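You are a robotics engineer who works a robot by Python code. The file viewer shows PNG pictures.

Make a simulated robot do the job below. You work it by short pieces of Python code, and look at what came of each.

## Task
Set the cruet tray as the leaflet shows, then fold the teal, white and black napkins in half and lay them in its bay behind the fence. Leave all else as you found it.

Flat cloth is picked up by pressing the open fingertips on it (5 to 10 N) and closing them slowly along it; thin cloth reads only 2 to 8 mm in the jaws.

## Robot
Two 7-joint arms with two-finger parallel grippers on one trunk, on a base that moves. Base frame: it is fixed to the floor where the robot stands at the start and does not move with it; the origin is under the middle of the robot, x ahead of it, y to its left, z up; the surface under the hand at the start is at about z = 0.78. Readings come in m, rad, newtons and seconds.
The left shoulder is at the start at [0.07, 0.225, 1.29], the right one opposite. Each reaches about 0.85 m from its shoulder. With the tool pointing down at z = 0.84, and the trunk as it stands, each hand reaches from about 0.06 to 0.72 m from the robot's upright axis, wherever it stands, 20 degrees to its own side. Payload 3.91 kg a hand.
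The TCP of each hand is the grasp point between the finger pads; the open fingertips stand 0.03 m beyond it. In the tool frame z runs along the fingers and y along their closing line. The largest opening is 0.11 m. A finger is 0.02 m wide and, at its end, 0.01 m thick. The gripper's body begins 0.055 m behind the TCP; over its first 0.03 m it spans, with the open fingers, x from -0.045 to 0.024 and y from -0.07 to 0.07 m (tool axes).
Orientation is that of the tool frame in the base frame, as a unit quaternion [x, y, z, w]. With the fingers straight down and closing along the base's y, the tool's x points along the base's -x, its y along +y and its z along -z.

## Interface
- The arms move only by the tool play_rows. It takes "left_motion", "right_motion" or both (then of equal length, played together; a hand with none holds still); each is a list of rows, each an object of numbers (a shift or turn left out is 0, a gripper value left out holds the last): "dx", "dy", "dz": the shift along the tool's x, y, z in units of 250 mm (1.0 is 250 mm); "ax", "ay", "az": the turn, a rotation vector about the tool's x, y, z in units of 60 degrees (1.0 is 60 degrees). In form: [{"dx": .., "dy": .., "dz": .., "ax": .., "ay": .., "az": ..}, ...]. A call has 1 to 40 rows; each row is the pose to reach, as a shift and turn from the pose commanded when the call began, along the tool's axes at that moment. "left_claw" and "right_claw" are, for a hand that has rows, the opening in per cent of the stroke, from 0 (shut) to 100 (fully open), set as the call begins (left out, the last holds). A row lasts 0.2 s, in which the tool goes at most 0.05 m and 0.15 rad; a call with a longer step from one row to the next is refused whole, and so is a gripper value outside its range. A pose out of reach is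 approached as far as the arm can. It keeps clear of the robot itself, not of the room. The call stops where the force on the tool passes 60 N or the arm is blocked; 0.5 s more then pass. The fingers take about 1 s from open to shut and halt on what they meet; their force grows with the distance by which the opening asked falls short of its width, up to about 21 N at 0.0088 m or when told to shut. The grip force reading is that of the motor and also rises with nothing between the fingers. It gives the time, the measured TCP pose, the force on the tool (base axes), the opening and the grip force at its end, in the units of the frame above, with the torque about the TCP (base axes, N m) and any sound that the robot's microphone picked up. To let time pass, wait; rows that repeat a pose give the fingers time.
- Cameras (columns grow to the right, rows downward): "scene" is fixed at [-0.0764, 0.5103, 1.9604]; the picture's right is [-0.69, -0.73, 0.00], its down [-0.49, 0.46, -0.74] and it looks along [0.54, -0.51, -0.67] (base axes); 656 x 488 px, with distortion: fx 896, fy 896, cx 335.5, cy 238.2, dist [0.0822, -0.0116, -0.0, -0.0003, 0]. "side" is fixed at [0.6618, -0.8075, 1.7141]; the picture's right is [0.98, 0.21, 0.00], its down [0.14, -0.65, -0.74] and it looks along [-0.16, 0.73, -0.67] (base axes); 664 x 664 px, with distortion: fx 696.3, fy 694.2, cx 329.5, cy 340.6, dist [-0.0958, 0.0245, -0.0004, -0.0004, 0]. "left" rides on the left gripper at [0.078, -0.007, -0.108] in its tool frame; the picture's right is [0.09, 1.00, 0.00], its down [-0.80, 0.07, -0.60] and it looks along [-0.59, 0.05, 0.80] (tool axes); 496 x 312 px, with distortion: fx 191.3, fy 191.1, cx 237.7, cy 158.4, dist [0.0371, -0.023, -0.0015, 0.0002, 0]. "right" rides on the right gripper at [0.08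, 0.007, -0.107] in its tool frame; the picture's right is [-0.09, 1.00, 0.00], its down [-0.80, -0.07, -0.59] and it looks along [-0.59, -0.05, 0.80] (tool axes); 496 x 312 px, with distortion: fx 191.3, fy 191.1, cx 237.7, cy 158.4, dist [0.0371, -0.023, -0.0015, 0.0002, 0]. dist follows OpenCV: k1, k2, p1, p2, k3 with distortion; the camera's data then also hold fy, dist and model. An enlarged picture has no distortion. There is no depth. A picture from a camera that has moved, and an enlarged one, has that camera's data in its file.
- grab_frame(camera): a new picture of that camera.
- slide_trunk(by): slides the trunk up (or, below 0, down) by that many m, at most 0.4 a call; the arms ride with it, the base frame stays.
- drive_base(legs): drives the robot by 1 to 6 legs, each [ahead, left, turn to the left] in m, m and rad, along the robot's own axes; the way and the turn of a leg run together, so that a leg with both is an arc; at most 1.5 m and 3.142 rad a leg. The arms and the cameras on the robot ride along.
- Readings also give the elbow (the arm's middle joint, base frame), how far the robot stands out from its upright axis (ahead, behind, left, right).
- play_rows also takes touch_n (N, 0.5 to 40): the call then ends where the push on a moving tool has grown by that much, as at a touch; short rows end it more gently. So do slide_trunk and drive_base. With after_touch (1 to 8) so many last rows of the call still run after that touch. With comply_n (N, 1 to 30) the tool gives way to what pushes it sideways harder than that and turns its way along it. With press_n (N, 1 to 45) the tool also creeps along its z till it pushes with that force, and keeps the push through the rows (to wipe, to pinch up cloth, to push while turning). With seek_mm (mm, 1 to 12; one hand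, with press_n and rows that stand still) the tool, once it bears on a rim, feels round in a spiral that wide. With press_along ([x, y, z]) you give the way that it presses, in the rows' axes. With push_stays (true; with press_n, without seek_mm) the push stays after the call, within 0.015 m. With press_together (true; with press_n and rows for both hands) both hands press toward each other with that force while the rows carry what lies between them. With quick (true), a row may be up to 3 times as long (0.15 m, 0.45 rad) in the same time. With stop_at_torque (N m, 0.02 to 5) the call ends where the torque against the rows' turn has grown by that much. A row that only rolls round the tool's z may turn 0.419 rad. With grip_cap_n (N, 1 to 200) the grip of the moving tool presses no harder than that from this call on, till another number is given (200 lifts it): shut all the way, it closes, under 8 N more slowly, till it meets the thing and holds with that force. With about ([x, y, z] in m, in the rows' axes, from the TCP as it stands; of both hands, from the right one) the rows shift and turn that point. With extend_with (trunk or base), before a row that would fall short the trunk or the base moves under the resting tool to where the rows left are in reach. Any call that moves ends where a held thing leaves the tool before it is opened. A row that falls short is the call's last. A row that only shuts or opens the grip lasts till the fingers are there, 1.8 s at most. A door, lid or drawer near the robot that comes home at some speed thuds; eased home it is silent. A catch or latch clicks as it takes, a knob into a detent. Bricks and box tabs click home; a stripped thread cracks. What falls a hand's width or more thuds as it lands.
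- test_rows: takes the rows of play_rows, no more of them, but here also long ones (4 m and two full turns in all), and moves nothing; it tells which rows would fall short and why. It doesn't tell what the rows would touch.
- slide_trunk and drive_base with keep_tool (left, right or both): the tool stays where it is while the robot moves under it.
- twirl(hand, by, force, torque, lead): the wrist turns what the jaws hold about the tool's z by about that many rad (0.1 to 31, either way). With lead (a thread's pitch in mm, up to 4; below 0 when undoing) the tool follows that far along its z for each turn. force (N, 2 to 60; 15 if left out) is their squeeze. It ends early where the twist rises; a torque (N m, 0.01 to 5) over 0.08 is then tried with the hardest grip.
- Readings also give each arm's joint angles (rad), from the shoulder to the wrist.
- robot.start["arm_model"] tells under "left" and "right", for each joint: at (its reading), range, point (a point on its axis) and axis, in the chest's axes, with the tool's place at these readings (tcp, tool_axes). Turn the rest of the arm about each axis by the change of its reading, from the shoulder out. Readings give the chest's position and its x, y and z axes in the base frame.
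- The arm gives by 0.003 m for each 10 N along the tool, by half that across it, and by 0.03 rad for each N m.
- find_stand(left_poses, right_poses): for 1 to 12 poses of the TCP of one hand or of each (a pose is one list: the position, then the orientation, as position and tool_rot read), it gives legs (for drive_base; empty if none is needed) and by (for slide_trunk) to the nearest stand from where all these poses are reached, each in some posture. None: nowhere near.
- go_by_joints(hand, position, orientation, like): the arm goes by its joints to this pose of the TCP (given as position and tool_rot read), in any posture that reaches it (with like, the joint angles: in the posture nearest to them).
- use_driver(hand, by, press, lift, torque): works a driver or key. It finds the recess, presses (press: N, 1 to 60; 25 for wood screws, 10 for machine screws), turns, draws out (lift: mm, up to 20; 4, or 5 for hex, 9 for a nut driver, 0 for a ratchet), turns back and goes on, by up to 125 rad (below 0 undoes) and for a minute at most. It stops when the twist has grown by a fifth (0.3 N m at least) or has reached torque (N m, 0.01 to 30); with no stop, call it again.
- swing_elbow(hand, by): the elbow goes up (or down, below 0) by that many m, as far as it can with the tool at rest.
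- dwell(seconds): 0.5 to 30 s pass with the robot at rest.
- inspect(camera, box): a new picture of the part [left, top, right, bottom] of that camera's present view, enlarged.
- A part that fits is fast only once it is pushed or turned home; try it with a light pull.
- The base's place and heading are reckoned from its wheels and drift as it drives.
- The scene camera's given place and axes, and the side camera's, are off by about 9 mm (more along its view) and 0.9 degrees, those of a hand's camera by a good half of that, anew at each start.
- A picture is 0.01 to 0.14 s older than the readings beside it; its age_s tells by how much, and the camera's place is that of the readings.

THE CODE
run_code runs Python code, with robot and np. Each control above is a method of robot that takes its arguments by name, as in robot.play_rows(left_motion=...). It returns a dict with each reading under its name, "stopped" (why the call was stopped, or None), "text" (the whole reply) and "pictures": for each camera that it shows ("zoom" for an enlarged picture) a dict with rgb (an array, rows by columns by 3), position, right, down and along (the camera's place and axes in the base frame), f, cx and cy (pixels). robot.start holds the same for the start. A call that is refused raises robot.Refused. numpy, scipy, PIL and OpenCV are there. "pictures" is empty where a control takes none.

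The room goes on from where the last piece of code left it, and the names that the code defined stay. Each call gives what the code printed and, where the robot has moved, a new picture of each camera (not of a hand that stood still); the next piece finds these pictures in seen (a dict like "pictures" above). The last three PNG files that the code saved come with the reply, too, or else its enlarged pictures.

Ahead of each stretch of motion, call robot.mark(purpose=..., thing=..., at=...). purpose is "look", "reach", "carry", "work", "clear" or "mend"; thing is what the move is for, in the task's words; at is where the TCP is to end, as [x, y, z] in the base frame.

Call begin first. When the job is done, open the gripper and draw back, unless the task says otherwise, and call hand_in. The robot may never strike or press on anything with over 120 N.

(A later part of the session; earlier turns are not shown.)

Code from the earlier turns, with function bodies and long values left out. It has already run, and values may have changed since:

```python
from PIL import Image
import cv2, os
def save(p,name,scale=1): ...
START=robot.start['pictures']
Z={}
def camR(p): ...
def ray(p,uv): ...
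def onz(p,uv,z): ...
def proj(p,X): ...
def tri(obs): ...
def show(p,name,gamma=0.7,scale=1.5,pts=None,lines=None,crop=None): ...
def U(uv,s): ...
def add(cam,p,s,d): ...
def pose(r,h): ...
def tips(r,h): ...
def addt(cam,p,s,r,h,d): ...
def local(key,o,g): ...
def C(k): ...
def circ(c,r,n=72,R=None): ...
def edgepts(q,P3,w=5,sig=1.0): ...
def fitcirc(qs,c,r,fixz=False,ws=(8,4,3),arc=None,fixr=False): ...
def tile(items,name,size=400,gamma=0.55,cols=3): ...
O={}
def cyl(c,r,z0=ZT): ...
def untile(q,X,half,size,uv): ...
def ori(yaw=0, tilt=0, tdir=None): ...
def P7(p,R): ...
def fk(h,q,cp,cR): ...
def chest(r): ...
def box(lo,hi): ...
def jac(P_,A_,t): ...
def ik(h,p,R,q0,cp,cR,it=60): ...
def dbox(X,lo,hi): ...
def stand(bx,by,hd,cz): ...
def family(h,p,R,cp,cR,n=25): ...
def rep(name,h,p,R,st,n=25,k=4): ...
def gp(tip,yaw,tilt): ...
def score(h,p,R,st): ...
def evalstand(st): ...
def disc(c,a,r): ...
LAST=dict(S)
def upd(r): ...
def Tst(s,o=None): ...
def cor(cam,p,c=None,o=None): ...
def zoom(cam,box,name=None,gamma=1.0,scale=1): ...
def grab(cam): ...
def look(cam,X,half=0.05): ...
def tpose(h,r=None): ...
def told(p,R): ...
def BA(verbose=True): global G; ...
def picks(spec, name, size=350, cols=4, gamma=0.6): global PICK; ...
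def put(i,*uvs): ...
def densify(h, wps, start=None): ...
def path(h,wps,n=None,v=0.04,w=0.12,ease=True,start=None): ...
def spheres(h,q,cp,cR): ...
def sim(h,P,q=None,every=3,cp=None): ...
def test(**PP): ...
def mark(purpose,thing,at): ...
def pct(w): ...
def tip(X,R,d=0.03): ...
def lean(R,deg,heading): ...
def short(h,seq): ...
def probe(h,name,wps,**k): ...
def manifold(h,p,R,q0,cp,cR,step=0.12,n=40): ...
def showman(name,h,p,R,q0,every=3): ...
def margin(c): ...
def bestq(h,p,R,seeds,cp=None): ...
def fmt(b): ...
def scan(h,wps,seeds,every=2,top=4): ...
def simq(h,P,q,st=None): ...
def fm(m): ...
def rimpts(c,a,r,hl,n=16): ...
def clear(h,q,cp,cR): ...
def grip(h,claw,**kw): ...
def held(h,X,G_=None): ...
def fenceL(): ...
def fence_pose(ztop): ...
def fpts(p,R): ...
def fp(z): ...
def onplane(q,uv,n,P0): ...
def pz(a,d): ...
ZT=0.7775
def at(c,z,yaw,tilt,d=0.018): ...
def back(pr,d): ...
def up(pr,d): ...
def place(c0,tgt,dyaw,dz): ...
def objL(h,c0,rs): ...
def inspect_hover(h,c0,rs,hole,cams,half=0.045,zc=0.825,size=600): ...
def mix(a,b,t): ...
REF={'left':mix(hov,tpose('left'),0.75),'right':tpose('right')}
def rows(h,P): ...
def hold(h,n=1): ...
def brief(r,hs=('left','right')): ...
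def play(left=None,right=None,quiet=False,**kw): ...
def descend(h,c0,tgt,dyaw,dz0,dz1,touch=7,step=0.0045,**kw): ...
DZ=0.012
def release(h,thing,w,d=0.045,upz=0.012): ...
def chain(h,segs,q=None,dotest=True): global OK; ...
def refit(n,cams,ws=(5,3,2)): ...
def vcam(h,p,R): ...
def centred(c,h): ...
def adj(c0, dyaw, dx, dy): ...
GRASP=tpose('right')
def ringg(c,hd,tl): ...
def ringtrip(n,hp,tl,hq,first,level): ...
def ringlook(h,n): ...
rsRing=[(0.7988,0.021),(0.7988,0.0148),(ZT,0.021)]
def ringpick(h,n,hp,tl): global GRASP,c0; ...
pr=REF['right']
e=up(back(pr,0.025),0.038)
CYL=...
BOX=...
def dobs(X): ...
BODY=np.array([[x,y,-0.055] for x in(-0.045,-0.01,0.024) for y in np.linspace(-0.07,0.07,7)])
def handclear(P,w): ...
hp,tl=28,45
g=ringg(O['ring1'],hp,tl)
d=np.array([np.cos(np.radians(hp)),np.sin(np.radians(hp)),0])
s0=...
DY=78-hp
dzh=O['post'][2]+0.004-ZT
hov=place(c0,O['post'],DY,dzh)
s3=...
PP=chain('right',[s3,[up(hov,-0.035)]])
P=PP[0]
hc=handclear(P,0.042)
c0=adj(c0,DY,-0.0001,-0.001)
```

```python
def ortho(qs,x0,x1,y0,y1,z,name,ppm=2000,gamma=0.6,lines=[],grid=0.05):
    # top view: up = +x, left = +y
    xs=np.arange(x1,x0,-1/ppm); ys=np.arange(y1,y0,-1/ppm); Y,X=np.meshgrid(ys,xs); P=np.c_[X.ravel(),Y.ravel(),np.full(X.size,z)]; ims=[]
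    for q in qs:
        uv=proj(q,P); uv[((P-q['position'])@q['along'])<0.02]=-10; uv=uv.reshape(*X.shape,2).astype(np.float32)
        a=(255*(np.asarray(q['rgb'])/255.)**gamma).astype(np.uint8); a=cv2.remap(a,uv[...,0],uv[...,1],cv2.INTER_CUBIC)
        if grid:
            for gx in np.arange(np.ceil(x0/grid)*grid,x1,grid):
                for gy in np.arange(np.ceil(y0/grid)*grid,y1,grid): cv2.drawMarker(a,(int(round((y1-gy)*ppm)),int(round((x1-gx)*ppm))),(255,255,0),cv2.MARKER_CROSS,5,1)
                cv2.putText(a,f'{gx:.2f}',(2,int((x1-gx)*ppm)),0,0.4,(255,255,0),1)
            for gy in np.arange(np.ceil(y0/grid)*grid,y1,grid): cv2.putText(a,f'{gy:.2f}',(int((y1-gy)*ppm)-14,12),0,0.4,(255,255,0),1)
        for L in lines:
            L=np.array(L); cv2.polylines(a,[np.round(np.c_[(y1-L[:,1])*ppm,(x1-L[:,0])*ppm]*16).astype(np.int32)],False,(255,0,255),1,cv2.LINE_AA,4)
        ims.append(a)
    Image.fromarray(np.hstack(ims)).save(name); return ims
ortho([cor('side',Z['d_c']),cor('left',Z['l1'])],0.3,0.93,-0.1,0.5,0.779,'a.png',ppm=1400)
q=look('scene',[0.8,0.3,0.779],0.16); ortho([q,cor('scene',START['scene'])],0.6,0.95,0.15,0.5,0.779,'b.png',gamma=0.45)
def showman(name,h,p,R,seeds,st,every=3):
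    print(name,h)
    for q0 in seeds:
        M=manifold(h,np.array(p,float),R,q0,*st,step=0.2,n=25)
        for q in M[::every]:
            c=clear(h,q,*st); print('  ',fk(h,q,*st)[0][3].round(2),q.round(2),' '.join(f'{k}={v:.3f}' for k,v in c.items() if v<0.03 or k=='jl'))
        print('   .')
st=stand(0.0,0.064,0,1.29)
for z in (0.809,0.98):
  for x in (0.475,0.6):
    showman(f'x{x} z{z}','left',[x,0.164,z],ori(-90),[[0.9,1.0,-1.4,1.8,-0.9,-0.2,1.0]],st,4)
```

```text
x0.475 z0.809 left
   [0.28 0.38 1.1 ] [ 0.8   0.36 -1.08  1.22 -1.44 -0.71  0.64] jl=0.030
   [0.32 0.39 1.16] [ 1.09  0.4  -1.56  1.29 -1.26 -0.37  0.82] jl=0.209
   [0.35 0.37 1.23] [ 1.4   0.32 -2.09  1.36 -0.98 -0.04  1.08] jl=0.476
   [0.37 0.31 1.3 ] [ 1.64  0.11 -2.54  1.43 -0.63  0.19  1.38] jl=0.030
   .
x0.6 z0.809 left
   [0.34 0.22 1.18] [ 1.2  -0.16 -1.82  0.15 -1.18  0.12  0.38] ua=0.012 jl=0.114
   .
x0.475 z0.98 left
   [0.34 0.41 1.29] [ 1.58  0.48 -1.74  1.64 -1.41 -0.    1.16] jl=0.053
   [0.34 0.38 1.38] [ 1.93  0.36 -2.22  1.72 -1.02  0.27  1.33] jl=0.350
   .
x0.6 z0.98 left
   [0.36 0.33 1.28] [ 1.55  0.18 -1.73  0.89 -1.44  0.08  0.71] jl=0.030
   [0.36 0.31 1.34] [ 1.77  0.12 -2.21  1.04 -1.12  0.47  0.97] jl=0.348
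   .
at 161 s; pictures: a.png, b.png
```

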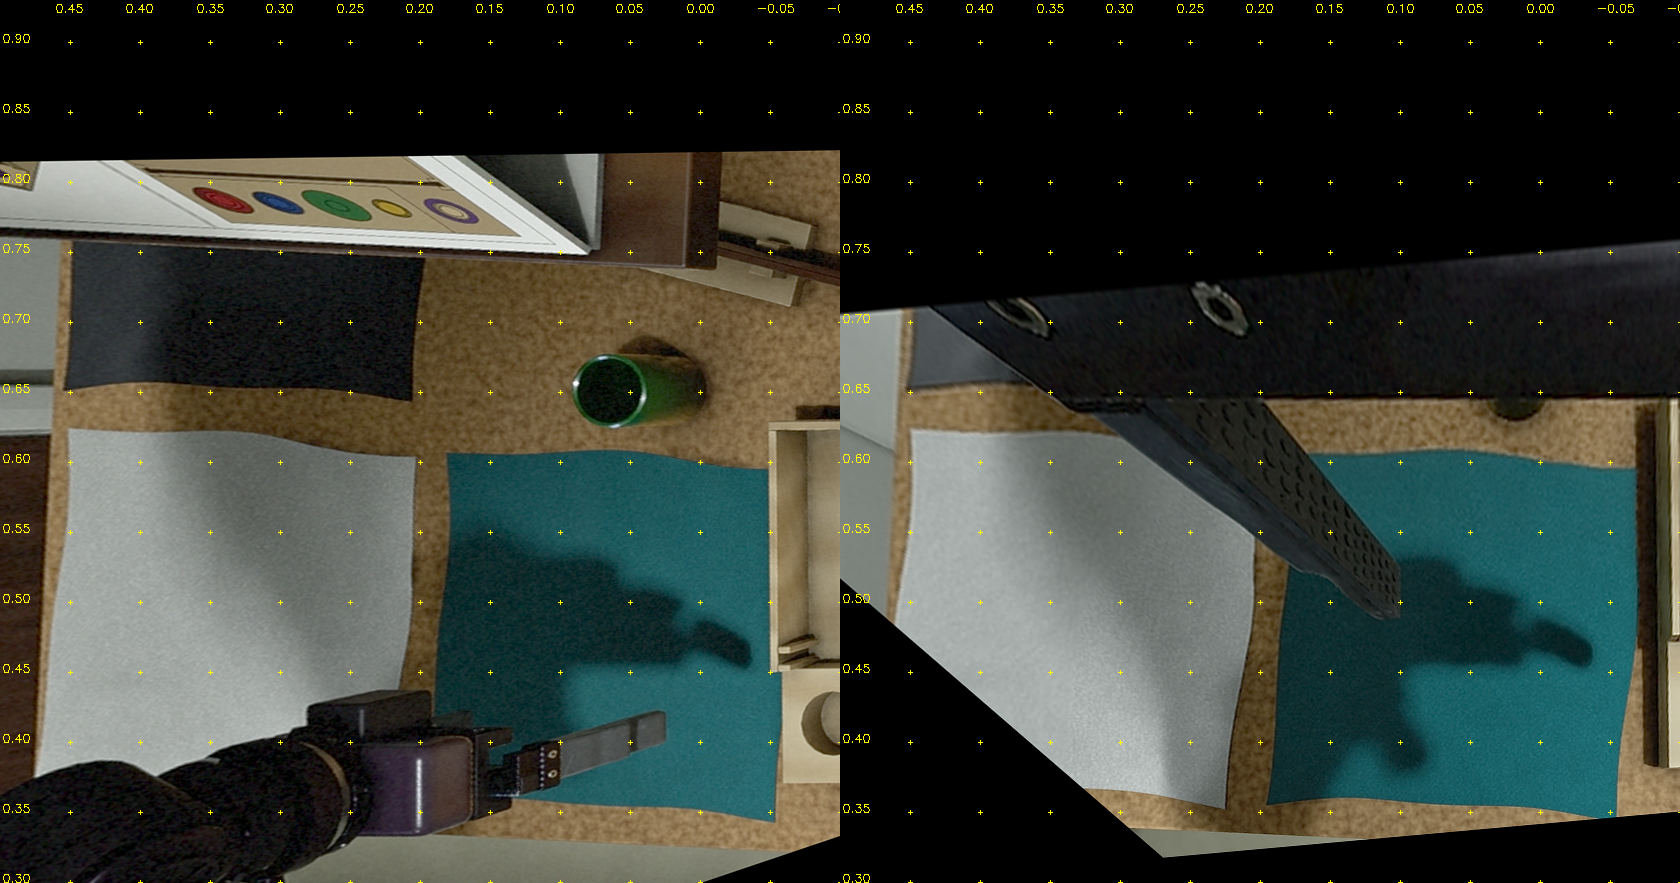

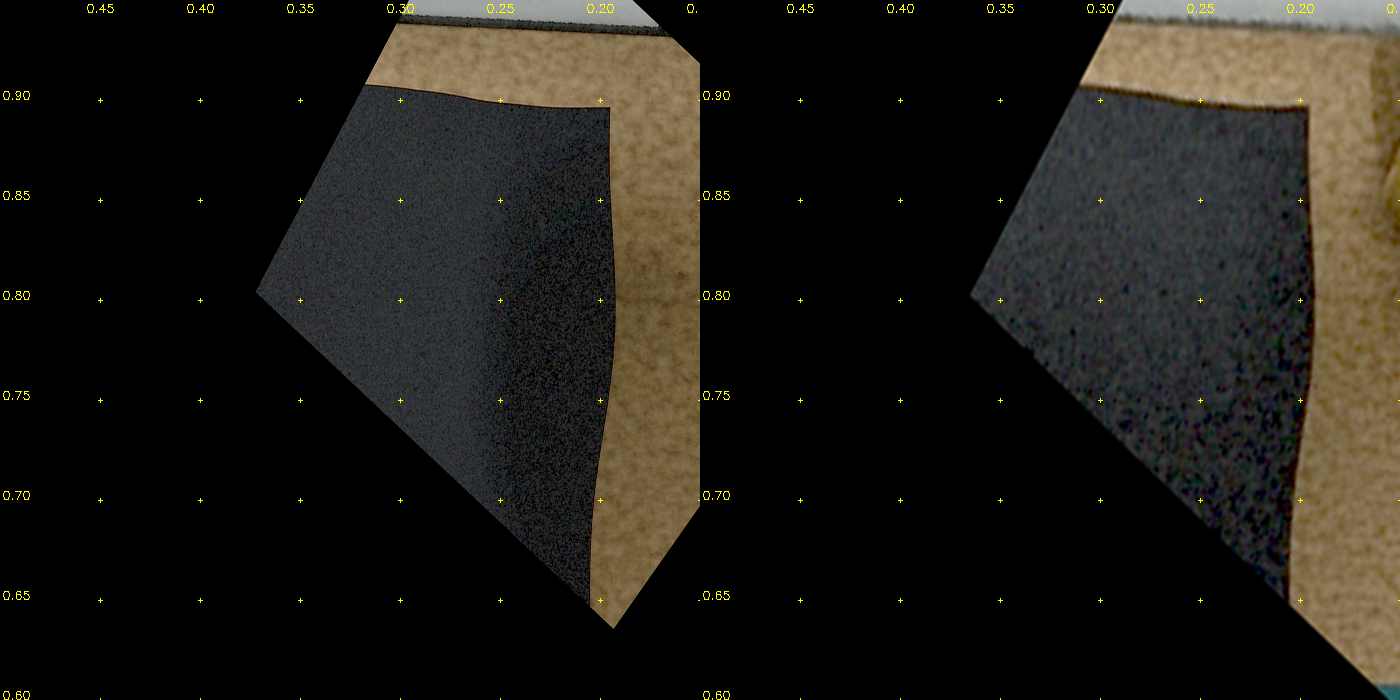

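```python
import inspect as _i
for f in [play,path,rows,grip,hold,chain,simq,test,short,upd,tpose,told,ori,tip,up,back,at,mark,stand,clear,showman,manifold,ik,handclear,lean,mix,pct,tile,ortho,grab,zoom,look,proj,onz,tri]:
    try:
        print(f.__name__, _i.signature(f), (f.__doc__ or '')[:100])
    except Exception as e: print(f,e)
print({k:v for k,v in LAST.items() if k not in('pictures','text')})
print(tpose('left'),tpose('right'))
```

```text
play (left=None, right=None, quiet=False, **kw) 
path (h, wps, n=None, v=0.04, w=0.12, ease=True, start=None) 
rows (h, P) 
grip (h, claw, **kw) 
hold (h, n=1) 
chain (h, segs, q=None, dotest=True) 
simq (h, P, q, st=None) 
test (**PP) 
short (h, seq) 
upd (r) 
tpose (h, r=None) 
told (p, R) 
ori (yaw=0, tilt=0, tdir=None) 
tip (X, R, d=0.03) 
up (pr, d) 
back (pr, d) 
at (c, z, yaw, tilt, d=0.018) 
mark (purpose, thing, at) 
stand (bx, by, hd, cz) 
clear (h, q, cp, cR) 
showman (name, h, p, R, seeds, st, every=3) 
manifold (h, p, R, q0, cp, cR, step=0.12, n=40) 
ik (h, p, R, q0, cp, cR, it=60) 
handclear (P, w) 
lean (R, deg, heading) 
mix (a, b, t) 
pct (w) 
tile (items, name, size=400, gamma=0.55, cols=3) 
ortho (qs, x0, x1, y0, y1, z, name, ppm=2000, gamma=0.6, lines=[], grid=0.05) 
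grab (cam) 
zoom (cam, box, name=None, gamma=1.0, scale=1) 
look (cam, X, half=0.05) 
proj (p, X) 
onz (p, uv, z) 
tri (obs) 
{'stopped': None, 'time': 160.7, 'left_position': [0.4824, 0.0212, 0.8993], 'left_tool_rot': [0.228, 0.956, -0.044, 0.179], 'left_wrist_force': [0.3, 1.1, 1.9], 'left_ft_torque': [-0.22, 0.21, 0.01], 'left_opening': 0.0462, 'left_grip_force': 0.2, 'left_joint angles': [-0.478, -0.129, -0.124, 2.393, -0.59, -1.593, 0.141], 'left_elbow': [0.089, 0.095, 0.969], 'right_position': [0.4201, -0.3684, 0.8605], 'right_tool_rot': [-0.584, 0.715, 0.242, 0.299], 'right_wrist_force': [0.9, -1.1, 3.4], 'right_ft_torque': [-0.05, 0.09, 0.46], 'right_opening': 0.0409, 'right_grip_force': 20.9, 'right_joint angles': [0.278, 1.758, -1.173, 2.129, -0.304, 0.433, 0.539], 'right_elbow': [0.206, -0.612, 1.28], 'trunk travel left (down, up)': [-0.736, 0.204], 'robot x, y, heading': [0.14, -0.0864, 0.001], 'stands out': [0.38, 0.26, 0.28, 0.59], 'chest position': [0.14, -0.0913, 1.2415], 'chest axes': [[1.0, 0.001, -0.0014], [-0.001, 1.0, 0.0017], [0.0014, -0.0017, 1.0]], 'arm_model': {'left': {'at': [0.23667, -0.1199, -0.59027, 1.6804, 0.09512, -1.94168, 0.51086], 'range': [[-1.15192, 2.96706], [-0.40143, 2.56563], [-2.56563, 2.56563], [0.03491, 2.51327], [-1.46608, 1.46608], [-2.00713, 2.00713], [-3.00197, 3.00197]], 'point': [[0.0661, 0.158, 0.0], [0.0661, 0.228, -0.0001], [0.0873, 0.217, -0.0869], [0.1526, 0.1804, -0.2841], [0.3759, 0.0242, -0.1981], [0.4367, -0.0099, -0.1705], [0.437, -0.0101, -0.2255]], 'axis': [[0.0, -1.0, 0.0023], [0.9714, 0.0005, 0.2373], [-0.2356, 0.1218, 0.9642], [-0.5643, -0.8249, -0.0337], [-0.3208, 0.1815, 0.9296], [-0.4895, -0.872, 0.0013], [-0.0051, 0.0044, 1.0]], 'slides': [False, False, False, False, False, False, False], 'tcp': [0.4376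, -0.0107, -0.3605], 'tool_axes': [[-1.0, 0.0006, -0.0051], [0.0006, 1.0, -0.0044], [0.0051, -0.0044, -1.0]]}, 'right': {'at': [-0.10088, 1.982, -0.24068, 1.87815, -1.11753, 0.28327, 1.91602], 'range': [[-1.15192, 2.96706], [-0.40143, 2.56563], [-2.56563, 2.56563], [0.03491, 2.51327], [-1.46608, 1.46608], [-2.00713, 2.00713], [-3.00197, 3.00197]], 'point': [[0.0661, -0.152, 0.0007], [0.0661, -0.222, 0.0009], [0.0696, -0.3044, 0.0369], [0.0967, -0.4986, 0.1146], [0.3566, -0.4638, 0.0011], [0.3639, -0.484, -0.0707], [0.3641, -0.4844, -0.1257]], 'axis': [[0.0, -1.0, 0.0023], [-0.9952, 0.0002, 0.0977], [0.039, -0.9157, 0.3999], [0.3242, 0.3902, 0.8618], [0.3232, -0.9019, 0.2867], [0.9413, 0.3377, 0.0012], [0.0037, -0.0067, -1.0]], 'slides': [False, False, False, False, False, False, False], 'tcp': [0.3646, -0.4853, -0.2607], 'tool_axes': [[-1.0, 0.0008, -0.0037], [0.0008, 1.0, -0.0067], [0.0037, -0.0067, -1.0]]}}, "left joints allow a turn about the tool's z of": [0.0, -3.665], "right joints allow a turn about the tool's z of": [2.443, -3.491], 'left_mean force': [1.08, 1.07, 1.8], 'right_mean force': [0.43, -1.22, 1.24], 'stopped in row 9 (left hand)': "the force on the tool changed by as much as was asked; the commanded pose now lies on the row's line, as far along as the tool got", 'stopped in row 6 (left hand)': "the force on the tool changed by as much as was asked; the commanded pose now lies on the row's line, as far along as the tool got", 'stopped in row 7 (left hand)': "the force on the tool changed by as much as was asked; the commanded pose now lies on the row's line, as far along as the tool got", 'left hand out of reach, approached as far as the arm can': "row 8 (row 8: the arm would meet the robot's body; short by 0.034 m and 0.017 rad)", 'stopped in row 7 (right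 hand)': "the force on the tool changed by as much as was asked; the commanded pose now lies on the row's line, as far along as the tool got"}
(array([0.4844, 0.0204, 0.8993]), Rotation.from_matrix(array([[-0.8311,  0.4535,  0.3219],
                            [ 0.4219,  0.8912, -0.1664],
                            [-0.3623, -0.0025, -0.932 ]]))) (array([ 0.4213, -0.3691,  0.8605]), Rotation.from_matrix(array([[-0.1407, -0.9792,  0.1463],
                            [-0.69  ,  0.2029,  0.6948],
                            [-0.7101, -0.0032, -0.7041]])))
at 161 s; pictures: none, as the robot has not moved
```

```python
from PIL import Image
s=grab('side'); c=grab('scene')
Image.fromarray(s['rgb']).resize((1100,1100),Image.LANCZOS).save('side_now.png')
Image.fromarray(c['rgb']).resize((1100,818),Image.LANCZOS).save('scene_now.png')
```

```text
at 161 s; pictures: side_now.png, scene_now.png
```

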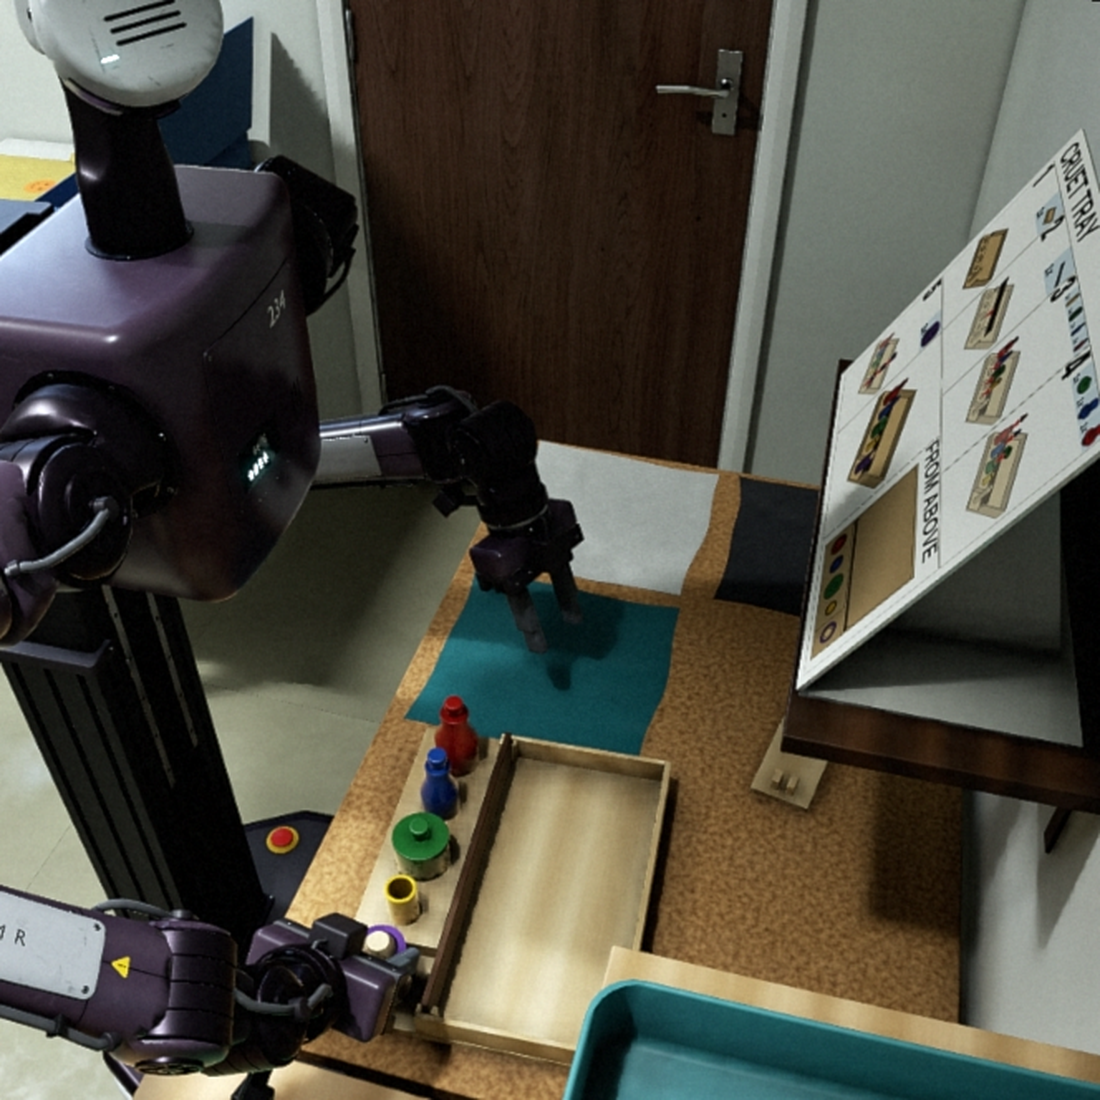

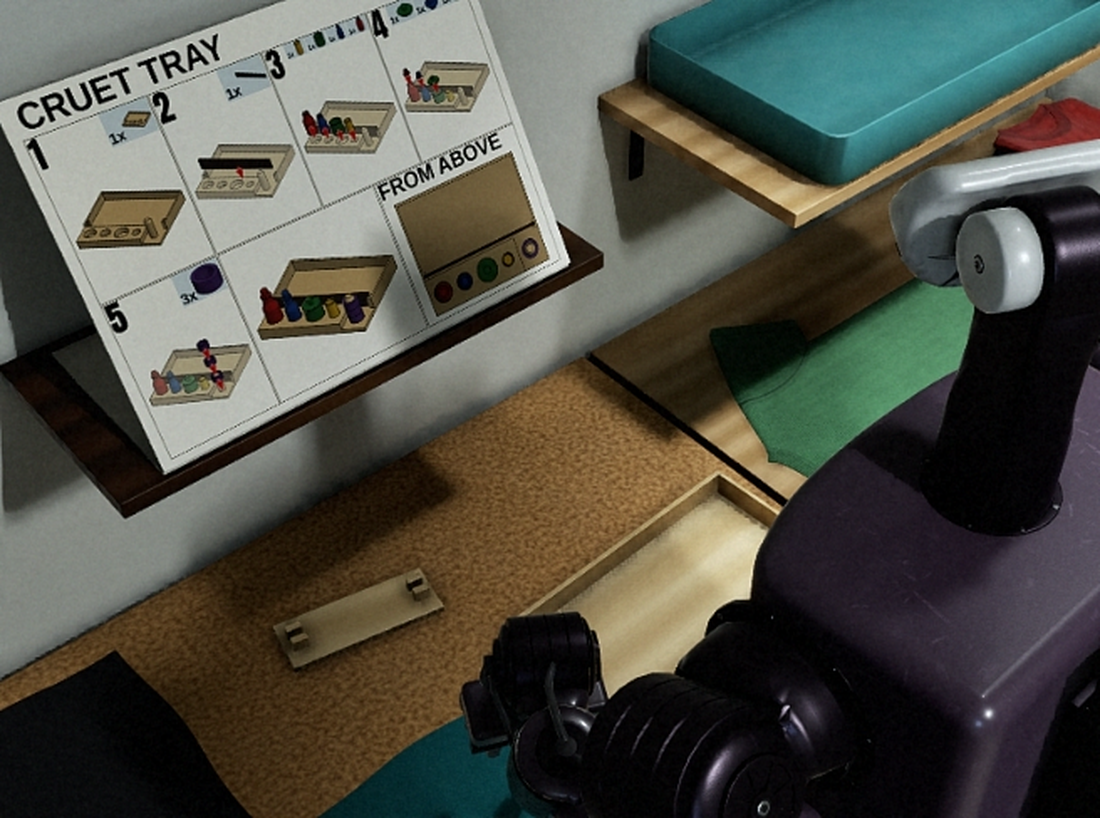

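```python
pr=REF['right']
RR=ori(90); RL=ori(-90)
print(RR.as_matrix().round(2))
def seqR(yp,yb,xp=0.472,tl=25):
    return [(xp,yp,0.87),(xp,yp,0.808),(xp+0.02,yp,0.975),(0.50,(yp+yb)/2,0.975),(0.49,yb,0.965),(0.49,yb,0.92),(0.59,yb,0.83)]
s0=[up(back(pr,0.01),0.02),up(back(pr,0.025),0.038),(np.array([0.44,-0.36,0.96]),ori(85,20)),(np.array([0.47,-0.2,0.97]),RR)]
W=[(np.array(p),RR) for p in seqR(-0.038,-0.337)]
W.append((np.array([0.60,-0.337,0.825]),lean(RR,25,180)))
P=path('right',[(p,R,0.0,1) for p,R in s0+W])
m,Q=simq('right',P,np.array(LAST['right_joint angles']))
print(len(P),fm(m))
for i in range(0,len(P),3):
    c=clear('right',Q[i],*chest(LAST)); print(i,P[i][0].round(3),Q[i].round(2),fk('right',Q[i],*chest(LAST))[0][3].round(2),' '.join(f'{k}={v:.3f}' for k,v in c.items() if v<0.03 or k=='jl'))
print(short('right',s0+W))
```

```text
[[-0. -1.  0.]
 [-1.  0.  0.]
 [-0.  0. -1.]]
38 {'sh1': (0.007, 37), 'ua': (0.025, 16), 'jl': (0.03, 6)}
0 [ 0.42  -0.373  0.877] [ 0.29  1.81 -1.16  2.15 -0.31  0.47  0.56] [ 0.2  -0.61  1.29] jl=0.365
3 [ 0.428 -0.374  0.936] [ 0.35  1.95 -0.94  2.32 -0.55  0.38  0.69] [ 0.18 -0.6   1.34] jl=0.189
6 [ 0.446 -0.327  0.962] [ 0.36  1.4  -0.41  2.41 -1.44  0.02  0.96] [ 0.25 -0.61  1.19] jl=0.030
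9 [ 0.468 -0.213  0.969] [ 1.71  0.74 -1.75  2.3  -1.41  0.02  1.56] [ 0.44 -0.5   1.27] jl=0.056
12 [ 0.471 -0.112  0.916] [ 1.59  0.32 -1.81  2.03 -1.36 -0.09  1.7 ] [ 0.5  -0.39  1.24] jl=0.111
15 [ 0.472 -0.038  0.84 ] [ 1.44  0.04 -1.91  1.71 -1.25 -0.17  1.66] [ 0.5  -0.31  1.2 ] ua=0.026 jl=0.218
18 [ 0.482 -0.038  0.891] [ 1.53  0.06 -1.82  1.76 -1.33 -0.09  1.69] [ 0.51 -0.31  1.22] ua=0.029 jl=0.134
21 [ 0.494 -0.07   0.975] [ 1.69  0.2  -1.7   1.91 -1.44  0.08  1.71] [ 0.5  -0.35  1.28] jl=0.030
24 [ 0.5   -0.187  0.975] [ 1.72  0.6  -1.74  2.15 -1.44  0.06  1.53] [ 0.46 -0.47  1.28] jl=0.030
27 [ 0.492 -0.303  0.967] [ 1.77  1.03 -1.83  2.27 -1.44  0.02  1.23] [ 0.38 -0.56  1.27] jl=0.030
30 [ 0.518 -0.337  0.895] [ 1.63  1.06 -1.94  2.08 -1.28 -0.13  1.  ] [ 0.37 -0.57  1.24] jl=0.191
33 [ 0.591 -0.337  0.829] [ 1.5   0.81 -1.98  1.64 -1.16 -0.03  0.82] [ 0.42 -0.52  1.22] jl=0.308
36 [ 0.599 -0.337  0.826] [ 1.47  0.55 -2.02  1.21 -1.38  0.33  0.64] [ 0.47 -0.45  1.21] sh1=0.013 jl=0.088
right hand would fall short: row 6, 7 (row 6: the arm would meet the other arm; short by 0.064 m and 0.0 rad; another posture of the arm reaches the last pose; )
at 161 s; pictures: scene, side
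```

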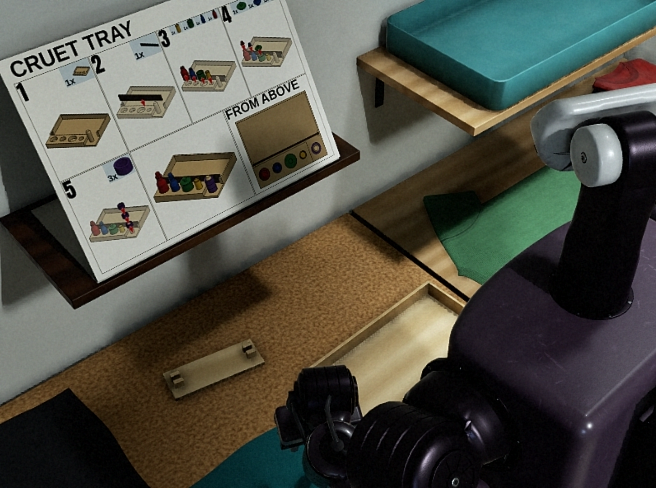

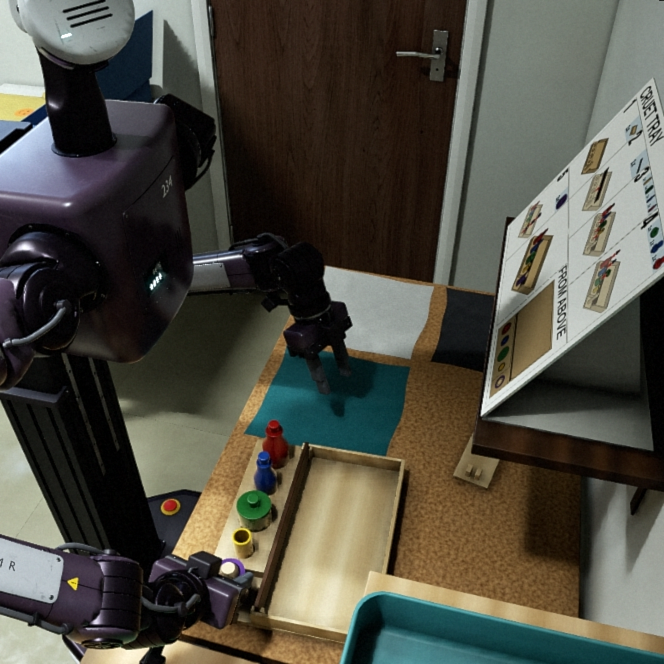

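```python
cp0,cR0=chest(LAST)
for dz in (0.04,0.06,0.08):
    st=(cp0+[0,0,dz],cR0)
    m,Q=simq('right',[up(back(pr,0.025),0.038)],np.array(LAST['right_joint angles']))
    q=Q[-1]; start=up(back(pr,0.025),0.038+dz)
    P=path('right',[(p,R,0.0,1) for p,R in [(np.array([0.46,-0.25,0.97]),ori(88,8)),(np.array([0.472,-0.06,0.95]),RR)]+W],start=start)
    m,Q=simq('right',P,q,st)
    print(dz,len(P),fm(m))
    for i in list(range(0,len(P),3))+[len(P)-1]:
        c=clear('right',Q[i],*st); print(' ',i,P[i][0].round(3),Q[i].round(2),fk('right',Q[i],*st)[0][3].round(2),' '.join(f'{k}={v:.3f}' for k,v in c.items() if v<0.03 or k=='jl'))
```

```text
0.04 36 {'sh1': (0.01, 35), 'ua': (0.024, 14), 'jl': (0.03, 6)}
  0 [ 0.421 -0.376  0.957] [ 0.33  1.93 -1.09  2.25 -0.36  0.47  0.63] [ 0.19 -0.6   1.37] jl=0.260
  3 [ 0.442 -0.308  0.964] [ 0.35  1.54 -0.67  2.39 -1.03 -0.    0.87] [ 0.23 -0.61  1.27] jl=0.125
  6 [ 0.461 -0.228  0.968] [ 1.33  0.92 -1.52  2.3  -1.44 -0.18  1.39] [ 0.4  -0.54  1.24] jl=0.030
  9 [ 0.469 -0.111  0.955] [ 1.47  0.37 -1.69  2.04 -1.43 -0.16  1.67] [ 0.49 -0.4   1.25] jl=0.034
  12 [ 0.472 -0.043  0.887] [ 1.38  0.08 -1.82  1.72 -1.33 -0.23  1.63] [ 0.5  -0.32  1.22] ua=0.029 jl=0.135
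  15 [ 0.477 -0.038  0.846] [ 1.31  0.05 -1.89  1.61 -1.25 -0.27  1.56] [ 0.5  -0.31  1.2 ] ua=0.026 jl=0.214
  18 [ 0.491 -0.038  0.963] [ 1.53  0.09 -1.71  1.77 -1.44 -0.07  1.68] [ 0.51 -0.32  1.27] jl=0.030
  21 [ 0.498 -0.143  0.975] [ 1.58  0.45 -1.73  2.03 -1.43 -0.06  1.58] [ 0.49 -0.42  1.28] jl=0.039
  24 [ 0.495 -0.26   0.97 ] [ 1.6   0.87 -1.79  2.2  -1.4  -0.1   1.31] [ 0.42 -0.53  1.28] jl=0.064
  27 [ 0.49  -0.337  0.924] [ 1.53  1.12 -1.88  2.16 -1.29 -0.21  1.01] [ 0.35 -0.57  1.27] jl=0.179
  30 [ 0.574 -0.337  0.844] [ 1.39  0.87 -1.92  1.7  -1.1  -0.17  0.81] [ 0.41 -0.53  1.24] jl=0.367
  33 [ 0.597 -0.337  0.827] [ 1.37  0.6  -1.95  1.24 -1.28  0.17  0.66] [ 0.46 -0.47  1.22] sh1=0.027 jl=0.184
  35 [ 0.6   -0.337  0.825] [ 1.35  0.44 -2.    0.97 -1.4   0.35  0.52] [ 0.48 -0.42  1.21] sh1=0.010 jl=0.066
0.06 36 {'sh1': (0.01, 35), 'ua': (0.023, 14), 'jl': (0.03, 6)}
  0 [ 0.421 -0.376  0.975] [ 0.33  1.93 -1.1   2.25 -0.36  0.47  0.63] [ 0.19 -0.6   1.39] jl=0.263
  3 [ 0.442 -0.308  0.972] [ 0.35  1.52 -0.71  2.37 -1.02 -0.03  0.84] [ 0.23 -0.61  1.28] jl=0.147
  6 [ 0.461 -0.228  0.968] [ 1.22  0.91 -1.48  2.26 -1.44 -0.26  1.34] [ 0.39 -0.54  1.24] jl=0.030
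  9 [ 0.469 -0.111  0.955] [ 1.4   0.37 -1.69  2.01 -1.43 -0.23  1.63] [ 0.49 -0.4   1.25] jl=0.035
  12 [ 0.472 -0.043  0.887] [ 1.31  0.08 -1.82  1.67 -1.33 -0.28  1.59] [ 0.5  -0.32  1.22] ua=0.029 jl=0.141
  15 [ 0.477 -0.038  0.846] [ 1.25  0.05 -1.88  1.55 -1.24 -0.31  1.5 ] [ 0.49 -0.31  1.2 ] ua=0.026 jl=0.225
  18 [ 0.491 -0.038  0.963] [ 1.47  0.09 -1.72  1.73 -1.44 -0.13  1.65] [ 0.5  -0.32  1.27] jl=0.030
  21 [ 0.498 -0.143  0.975] [ 1.52  0.44 -1.73  2.   -1.42 -0.12  1.55] [ 0.49 -0.42  1.28] jl=0.045
  24 [ 0.495 -0.26   0.97 ] [ 1.53  0.86 -1.78  2.16 -1.38 -0.15  1.29] [ 0.42 -0.53  1.29] jl=0.084
  27 [ 0.49  -0.337  0.924] [ 1.46  1.11 -1.87  2.12 -1.25 -0.25  0.98] [ 0.36 -0.57  1.28] jl=0.218
  30 [ 0.574 -0.337  0.844] [ 1.34  0.85 -1.91  1.66 -1.07 -0.19  0.78] [ 0.41 -0.53  1.25] jl=0.399
  33 [ 0.597 -0.337  0.827] [ 1.31  0.57 -1.93  1.18 -1.26  0.15  0.63] [ 0.46 -0.46  1.23] sh1=0.027 jl=0.203
  35 [ 0.6   -0.337  0.825] [ 1.29  0.4  -1.99  0.89 -1.38  0.34  0.49] [ 0.48 -0.41  1.22] sh1=0.010 jl=0.082
0.08 36 {'sh1': (0.011, 35), 'ua': (0.022, 14), 'jl': (0.03, 5)}
  0 [ 0.421 -0.376  0.994] [ 0.32  1.92 -1.1   2.25 -0.36  0.47  0.62] [ 0.19 -0.6   1.41] jl=0.267
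  3 [ 0.442 -0.308  0.981] [ 0.34  1.5  -0.74  2.34 -1.   -0.05  0.81] [ 0.23 -0.61  1.29] jl=0.169
  6 [ 0.461 -0.228  0.968] [ 1.14  0.91 -1.46  2.23 -1.42 -0.32  1.29] [ 0.39 -0.54  1.24] jl=0.049
  9 [ 0.469 -0.111  0.955] [ 1.32  0.37 -1.68  1.97 -1.44 -0.29  1.59] [ 0.48 -0.4   1.25] jl=0.030
  12 [ 0.472 -0.043  0.887] [ 1.25  0.08 -1.82  1.62 -1.31 -0.33  1.53] [ 0.49 -0.32  1.22] ua=0.028 jl=0.152
  15 [ 0.477 -0.038  0.846] [ 1.19  0.05 -1.87  1.5  -1.22 -0.36  1.44] [ 0.48 -0.31  1.2 ] ua=0.025 jl=0.242
  18 [ 0.491 -0.038  0.963] [ 1.4   0.09 -1.71  1.7  -1.44 -0.19  1.61] [ 0.5  -0.32  1.27] ua=0.030 jl=0.030
  21 [ 0.498 -0.143  0.975] [ 1.45  0.44 -1.73  1.97 -1.42 -0.18  1.52] [ 0.48 -0.42  1.29] jl=0.050
  24 [ 0.495 -0.26   0.97 ] [ 1.46  0.86 -1.78  2.13 -1.36 -0.21  1.25] [ 0.42 -0.53  1.3 ] jl=0.104
  27 [ 0.49  -0.337  0.924] [ 1.39  1.09 -1.86  2.08 -1.21 -0.29  0.95] [ 0.36 -0.57  1.29] jl=0.256
  30 [ 0.574 -0.337  0.844] [ 1.27  0.83 -1.89  1.6  -1.04 -0.21  0.74] [ 0.41 -0.52  1.25] jl=0.429
  33 [ 0.597 -0.337  0.827] [ 1.26  0.54 -1.91  1.11 -1.25  0.14  0.59] [ 0.46 -0.45  1.23] sh1=0.027 jl=0.220
  35 [ 0.6   -0.337  0.825] [ 1.24  0.36 -1.98  0.79 -1.37  0.33  0.44] [ 0.48 -0.4   1.22] sh1=0.011 jl=0.093
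at 161 s; pictures: none, as the robot has not moved
```

```python
st=chest(LAST)
qL=np.array(LAST['left_joint angles'])
tg=np.array([0.483,0.16,0.875])
showman('left over teal','left',tg,RL,[np.array([1.63,1.06,-1.94,2.08,-1.28,-0.13,1.0])],st,every=1)
for seed in ([1.63,1.06,-1.94,2.08,-1.28,-0.13,1.0],[1.9,1.1,-2.3,2.0,-0.95,0.0,0.9]):
    qT,e=ik('left',*told(tg,RL),np.array(seed),*st); print(qT.round(2),e)
    for t in np.linspace(0,1,11):
        q=qL+(qT-qL)*t; P_,A_,tt,TR=fk('left',q,*st); c=clear('left',q,*st)
        print('  ',round(t,1),tt.round(3),(TR[:,2]).round(2),P_[3].round(2),' '.join(f'{k}={v:.3f}' for k,v in c.items() if v<0.03 or k=='jl'))
```

```text
left over teal left
   [0.33 0.4  1.18] [ 1.09  1.15 -1.41  2.15 -1.44 -0.32  0.97] jl=0.030
   [0.34 0.4  1.19] [ 1.21  1.15 -1.55  2.15 -1.39 -0.29  0.98] jl=0.077
   [0.34 0.4  1.21] [ 1.33  1.15 -1.69  2.16 -1.34 -0.27  0.99] jl=0.128
   [0.35 0.4  1.22] [ 1.46  1.14 -1.84  2.17 -1.29 -0.24  1.  ] jl=0.179
   [0.35 0.4  1.24] [ 1.58  1.12 -1.98  2.17 -1.23 -0.22  1.02] jl=0.234
   [0.36 0.39 1.25] [ 1.7   1.09 -2.12  2.18 -1.17 -0.19  1.04] jl=0.294
   [0.37 0.39 1.27] [ 1.81  1.05 -2.26  2.19 -1.1  -0.17  1.06] jl=0.303
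   [0.37 0.38 1.29] [ 1.92  0.99 -2.4   2.19 -1.03 -0.14  1.08] jl=0.169
   [0.38 0.37 1.31] [ 2.02  0.93 -2.52  2.2  -0.94 -0.11  1.11] jl=0.041
   .
[ 1.58  1.12 -1.98  2.17 -1.23 -0.22  1.02] 2.8969608264038e-05
   0.0 [0.48  0.024 0.9  ] [ 0.33 -0.17 -0.93] [0.09 0.1  0.97] ua=0.004 cam=0.008 jl=0.120
   0.1 [ 0.526 -0.049  0.961] [ 0.52 -0.31 -0.79] [0.14 0.13 0.95] ua=0.024 cam=0.019 jl=0.142
   0.2 [ 0.533 -0.116  1.008] [ 0.6  -0.46 -0.66] [0.2  0.16 0.94] cam=0.028 jl=0.165
   0.3 [ 0.514 -0.166  1.026] [ 0.56 -0.59 -0.58] [0.26 0.2  0.95] jl=0.187
   0.4 [ 0.487 -0.191  1.014] [ 0.47 -0.66 -0.58] [0.31 0.23 0.98] jl=0.209
   0.5 [ 0.467 -0.184  0.979] [ 0.37 -0.66 -0.65] [0.36 0.26 1.01] jl=0.231
   0.6 [ 0.462 -0.147  0.935] [ 0.29 -0.58 -0.76] [0.39 0.3  1.06] jl=0.253
   0.7 [ 0.469 -0.082  0.896] [ 0.23 -0.43 -0.87] [0.4  0.33 1.11] jl=0.275
   0.8 [ 0.481 -0.002  0.873] [ 0.17 -0.26 -0.95] [0.4  0.35 1.16] jl=0.297
   0.9 [0.487 0.083 0.868] [ 0.1  -0.11 -0.99] [0.38 0.38 1.2 ] jl=0.298
   1.0 [0.481 0.161 0.875] [-0.  0. -1.] [0.35 0.4  1.24] jl=0.234
[ 1.87  1.02 -2.34  2.19 -1.06 -0.15  1.07] 9.610506205971962e-07
   0.0 [0.48  0.024 0.9  ] [ 0.33 -0.17 -0.93] [0.09 0.1  0.97] ua=0.004 cam=0.008 jl=0.120
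   0.1 [ 0.53  -0.064  0.976] [ 0.54 -0.34 -0.77] [0.15 0.13 0.95] ua=0.022 cam=0.020 jl=0.141
   0.2 [ 0.529 -0.144  1.035] [ 0.6  -0.52 -0.6 ] [0.22 0.16 0.94] cam=0.029 jl=0.161
   0.3 [ 0.496 -0.202  1.057] [ 0.54 -0.67 -0.51] [0.29 0.19 0.96] jl=0.181
   0.4 [ 0.456 -0.23   1.04 ] [ 0.42 -0.75 -0.52] [0.34 0.22 0.99] jl=0.202
   0.5 [ 0.431 -0.22   0.993] [ 0.3  -0.73 -0.62] [0.39 0.25 1.03] jl=0.222
   0.6 [ 0.428 -0.175  0.937] [ 0.22 -0.62 -0.75] [0.42 0.28 1.09] jl=0.243
   0.7 [ 0.445 -0.101  0.892] [ 0.18 -0.45 -0.87] [0.43 0.31 1.14] jl=0.263
   0.8 [ 0.467 -0.011  0.868] [ 0.14 -0.26 -0.96] [0.43 0.34 1.2 ] jl=0.283
   0.9 [0.482 0.081 0.865] [ 0.08 -0.1  -0.99] [0.4  0.36 1.24] jl=0.304
   1.0 [0.481 0.161 0.875] [ 0.  0. -1.] [0.37 0.39 1.28] jl=0.230
at 161 s; pictures: none, as the robot has not moved
```

```python
REF['left']; pl=REF['left']; print(pl[0],tpose('left')[0])
def trial(vias,tg=(np.array([0.483,0.16,0.87]),RL)):
    P=path('left',[(p,R,0.04,1) for p,R in vias]+[(tg[0],tg[1],0,1)])
    m,Q=simq('left',P,qL); return P,m,Q
for vias in ([],[(np.array([0.48,0.15,0.95]),ori(-70,35))],[(np.array([0.48,0.2,0.95]),ori(-80,45))],[(np.array([0.50,0.25,1.0]),ori(-80,45))],[(np.array([0.50,0.15,1.0]),ori(-80,30))],[(np.array([0.50,0.16,1.0]),ori(-80,10))]):
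    P,m,Q=trial(vias); print(len(P),fm(m),Q[-1].round(2),fk('left',Q[-1],*st)[0][3].round(2))
showman('a','left',[0.483,0.16,0.90],ori(-80,30),[qL],st,every=2)
showman('b','left',[0.483,0.16,0.90],ori(-85,20),[qL],st,every=2)
showman('c','left',[0.483,0.16,0.90],ori(-90,0),[qL],st,every=2)
```

```text
[0.4847 0.0207 0.8993] [0.4844 0.0204 0.8993]
12 {'chest': (0.025, 2), 'ua': (-0.037, 3), 'cam': (-0.003, 3), 'jl': (0.03, 5)} [-0.21 -0.32  0.33  2.21 -0.6  -1.97 -1.41] [0.17 0.05 0.96]
14 {'chest': (0.005, 2), 'ua': (-0.041, 1), 'cam': (0.007, 1), 'jl': (0.03, 9), 'err': (-0.389, 7)} [-0.29 -0.05  0.11  2.23 -0.06 -1.94 -1.63] [0.14 0.12 0.95]
17 {'chest': (0.005, 2), 'ua': (-0.042, 1), 'cam': (0.009, 0), 'jl': (0.03, 13), 'err': (-0.994, 8)} [-0.29 -0.05  0.1   2.23 -0.06 -1.94 -1.63] [0.14 0.12 0.95]
17 {'chest': (0.008, 2), 'ua': (-0.041, 1), 'cam': (0.008, 0), 'jl': (0.03, 12), 'err': (-1.379, 8)} [-0.29  0.03  0.04  2.23  0.1  -1.94 -1.7 ] [0.14 0.15 0.95]
14 {'chest': (0.007, 3), 'ua': (-0.039, 1), 'cam': (0.003, 1), 'jl': (0.03, 9), 'err': (-0.716, 8)} [-0.29 -0.03  0.09  2.23 -0.02 -1.94 -1.65] [0.14 0.13 0.95]
13 {'chest': (0.011, 2), 'ua': (-0.037, 2), 'cam': (-0.007, 2), 'jl': (0.03, 4), 'err': (-0.688, 8)} [-0.29 -0.03  0.09  2.23 -0.01 -1.94 -1.65] [0.14 0.13 0.95]
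a left
   .
b left
   .
c left
   .
at 161 s; pictures: none, as the robot has not moved
```

```python
for p,R,nm in [([0.483,0.12,0.90],ori(-27,21),'-27,21'),([0.483,0.14,0.90],ori(-35,30),'-35,30'),([0.483,0.14,0.90],ori(-45,40),'-45,40'),([0.483,0.14,0.90],ori(-45,35,-20),'-45,35,-20')]:
    P=path('left',[(np.array(p),R,0,1)]); m,Q=simq('left',P,qL); print(nm,fm(m),Q[-1].round(2))
    showman(nm,'left',p,R,[Q[-1]],st,every=2)
```

```text
-27,21 {'chest': (0.02, 2), 'ua': (-0.039, 2), 'cam': (0.007, 2), 'jl': (0.03, 4)} [-0.48 -0.37  0.13  2.44 -0.05 -1.63 -0.75]
-27,21 left
   [0.14 0.23 0.96] [-0.28  0.35 -0.37  2.38  1.38 -1.77 -1.3 ] jl=0.089
   [0.12 0.18 0.96] [-0.37  0.17 -0.25  2.4   1.07 -1.71 -1.21] jl=0.111
   [0.1  0.14 0.96] [-0.44  0.01 -0.14  2.42  0.76 -1.67 -1.09] ua=0.027 cam=0.030 jl=0.092
   [0.09 0.09 0.97] [-0.48 -0.15 -0.04  2.43  0.43 -1.64 -0.96] ua=0.001 cam=0.023 jl=0.079
   [0.09 0.05 0.98] [-0.49 -0.3   0.07  2.44  0.11 -1.63 -0.82] chest=0.027 ua=-0.024 cam=0.017 jl=0.074
   .
-35,30 {'chest': (0.008, 2), 'ua': (-0.042, 1), 'cam': (0.01, 0), 'jl': (0.03, 4)} [-0.37 -0.37  0.12  2.41  0.92 -1.7  -1.81]
-35,30 left
   [0.12 0.03 0.97] [-0.37 -0.37  0.12  2.41  0.92 -1.7  -1.81] chest=0.020 ua=-0.036 jl=0.030
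   [0.12 0.08 0.96] [-0.35 -0.18  0.02  2.39  1.23 -1.75 -1.92] ua=-0.003 jl=0.126
   .
-45,40 {'chest': (0.002, 2), 'ua': (-0.045, 1), 'cam': (0.011, 0), 'jl': (0.03, 4)} [-0.25 -0.37  0.26  2.33  1.25 -1.95 -2.36]
-45,40 left
   [0.15 0.05 0.96] [-0.26 -0.29  0.22  2.32  1.36 -1.98 -2.39] ua=-0.019 jl=0.030
   .
-45,35,-20 {'chest': (-0.003, 3), 'ua': (-0.043, 2), 'cam': (0.011, 0), 'jl': (0.03, 5), 'err': (-0.035, 5)} [-0.33 -0.37  0.03  2.43  1.44 -1.55 -2.47]
-45,35,-20 left
   .
at 161 s; pictures: none, as the robot has not moved
```

```python
import time
rng=np.random.default_rng(0); res=[]; t0=time.time()
def quick(vias,tg=(np.array([0.483,0.16,0.88]),RL)):
    P=path('left',[(p,R,0.04,1) for p,R in vias]+[(tg[0],tg[1],0,1)])
    q=qL.copy(); em=0; Q=[]
    for p,R in P:
        q2,e=ik('left',*told(p,R),q,*st,it=25); em=max(em,e); Q.append(q2); q=q2
        if e>0.01: return P,None,Q
    return P,em,Q
n=0
while time.time()-t0<100:
    n+=1
    a=(np.array([rng.uniform(0.48,0.60),rng.uniform(0.0,0.12),rng.uniform(0.88,1.0)]),rng.uniform(-60,-10),rng.uniform(30,60),rng.uniform(-70,-10))
    vias=[(a[0],ori(a[1],a[2],a[3]))]
    P,em,Q=quick(vias)
    if em is None: continue
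    if Q[-1][5]>-0.9:
        m,Q=simq('left',P,qL); res.append((len(P),a,m,Q[-1],np.abs(np.diff(np.array([qL]+Q),axis=0)).max()))
print(n,len(res))
res.sort(key=lambda r:-min(r[2]['ua'][0],r[2]['cam'][0]))
for r in res[:12]: print(r[0],r[1][0].round(3),np.round(r[1][1:]),fm(r[2]),r[3].round(2),round(r[4],2))
```

```text
2296 365
17 [0.491 0.069 0.904] [-20.  45. -11.] {'ua': (0.014, 0), 'cam': (0.014, 0), 'jl': (0.03, 4)} [ 1.13  1.15 -1.44  2.16 -1.44 -0.3   0.98] 0.53
18 [0.514 0.045 0.887] [-30.  54. -14.] {'ua': (0.016, 0), 'cam': (0.014, 0), 'jl': (0.03, 14)} [ 1.13  1.15 -1.44  2.16 -1.44 -0.3   0.98] 0.5
19 [0.545 0.    0.884] [-32.  59. -14.] {'ua': (0.018, 0), 'cam': (0.014, 0), 'jl': (0.03, 16)} [ 1.13  1.15 -1.44  2.16 -1.44 -0.3   0.98] 0.5
16 [0.524 0.03  0.882] [-21.  41. -13.] {'ua': (0.018, 0), 'cam': (0.014, 0), 'jl': (0.03, 6)} [ 1.13  1.15 -1.44  2.16 -1.44 -0.3   0.98] 0.45
19 [0.534 0.014 0.888] [-14.  50. -15.] {'ua': (0.014, 0), 'cam': (0.014, 0), 'jl': (0.03, 13)} [ 1.13  1.15 -1.44  2.16 -1.44 -0.3   0.98] 0.39
15 [0.487 0.043 0.893] [-29.  40. -18.] {'ua': (0.014, 0), 'cam': (0.014, 0), 'jl': (0.03, 5)} [ 1.13  1.15 -1.44  2.16 -1.44 -0.3   0.98] 0.55
18 [0.504 0.039 0.913] [-25.  55. -15.] {'ua': (0.014, 0), 'cam': (0.014, 0), 'jl': (0.03, 14)} [ 1.13  1.15 -1.44  2.16 -1.44 -0.3   0.98] 0.55
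18 [0.483 0.005 0.902] [-15.  46. -18.] {'ua': (0.014, 0), 'cam': (0.014, 0), 'jl': (0.03, 12)} [ 1.13  1.15 -1.44  2.16 -1.44 -0.3   0.98] 0.59
17 [0.518 0.023 0.882] [-36.  52. -21.] {'ua': (0.013, 0), 'cam': (0.014, 0), 'jl': (0.03, 12)} [ 1.13  1.15 -1.44  2.16 -1.44 -0.3   0.98] 0.36
19 [0.497 0.088 0.895] [-30.  60. -14.] {'ua': (0.013, 0), 'cam': (0.014, 0), 'jl': (0.03, 15)} [ 1.13  1.15 -1.44  2.16 -1.44 -0.3   0.98] 0.44
17 [0.512 0.062 0.898] [-44.  54. -17.] {'ua': (0.013, 0), 'cam': (0.013, 0), 'jl': (0.03, 13)} [ 1.13  1.15 -1.44  2.16 -1.44 -0.3   0.98] 0.38
19 [0.555 0.024 0.898] [-32.  59. -17.] {'ua': (0.013, 0), 'cam': (0.014, 0), 'jl': (0.03, 15)} [ 1.13  1.15 -1.44  2.16 -1.44 -0.3   0.98] 0.34
at 161 s; pictures: none, as the robot has not moved
```

```python
qs=look('side',[0.476,0.065,0.778],0.17)
ortho([qs],0.32,0.64,-0.10,0.23,0.779,'teal_o.png',ppm=3000,gamma=0.55)
res.sort(key=lambda r:r[4]+0.02*r[0])
for r in res[:12]: print(r[0],r[1][0].round(3),np.round(r[1][1:]),fm(r[2]),r[3].round(2),round(r[4],2))
```

```text
16 [0.598 0.028 0.888] [-48.  51. -25.] {'ua': (0.009, 0), 'cam': (0.012, 0), 'jl': (0.03, 11)} [ 1.13  1.15 -1.44  2.16 -1.44 -0.3   0.98] 0.31
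17 [0.562 0.003 0.897] [-39.  54. -29.] {'ua': (0.007, 0), 'cam': (0.013, 0), 'jl': (0.03, 11)} [ 1.13  1.15 -1.44  2.16 -1.44 -0.3   0.98] 0.29
18 [0.533 0.008 0.886] [-28.  53. -33.] {'ua': (-0.001, 4), 'cam': (0.014, 0), 'jl': (0.03, 11)} [ 1.13  1.15 -1.45  2.16 -1.44 -0.3   0.98] 0.28
17 [0.559 0.009 0.887] [-51.  52. -31.] {'ua': (0.007, 0), 'cam': (0.012, 0), 'jl': (0.03, 11)} [ 1.13  1.15 -1.45  2.16 -1.44 -0.3   0.98] 0.3
18 [0.539 0.004 0.929] [-35.  56. -29.] {'ua': (0.006, 0), 'cam': (0.013, 0), 'jl': (0.03, 11)} [ 1.13  1.15 -1.44  2.16 -1.44 -0.3   0.98] 0.28
17 [0.557 0.031 0.9  ] [-40.  53. -23.] {'ua': (0.01, 0), 'cam': (0.013, 0), 'jl': (0.03, 10)} [ 1.13  1.15 -1.44  2.16 -1.44 -0.3   0.98] 0.3
16 [0.511 0.012 0.9  ] [-41.  50. -29.] {'ua': (0.009, 0), 'cam': (0.013, 0), 'jl': (0.03, 8)} [ 1.13  1.15 -1.44  2.16 -1.44 -0.3   0.98] 0.33
16 [0.513 0.042 0.884] [-46.  48. -39.] {'ua': (-0.039, 2), 'cam': (0.013, 0), 'jl': (0.03, 3)} [ 1.13  1.15 -1.44  2.16 -1.44 -0.3   0.98] 0.33
17 [0.559 0.028 0.889] [-37.  54. -27.] {'ua': (0.008, 0), 'cam': (0.014, 0), 'jl': (0.03, 9)} [ 1.13  1.15 -1.44  2.16 -1.44 -0.3   0.98] 0.31
19 [0.498 0.005 0.883] [-12.  49. -28.] {'ua': (0.006, 0), 'cam': (0.014, 0), 'jl': (0.03, 11)} [ 1.13  1.15 -1.44  2.16 -1.44 -0.3   0.98] 0.27
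16 [0.543 0.102 0.902] [-36.  47. -24.] {'ua': (-0.038, 2), 'cam': (0.013, 0), 'jl': (0.03, 2)} [ 1.13  1.15 -1.44  2.16 -1.44 -0.3   0.98] 0.34
16 [0.525 0.034 0.89 ] [-54.  50. -27.] {'ua': (0.009, 0), 'cam': (0.013, 0), 'jl': (0.03, 10)} [ 1.13  1.15 -1.45  2.16 -1.44 -0.3   0.98] 0.34
at 161 s; pictures: teal_o.png
```

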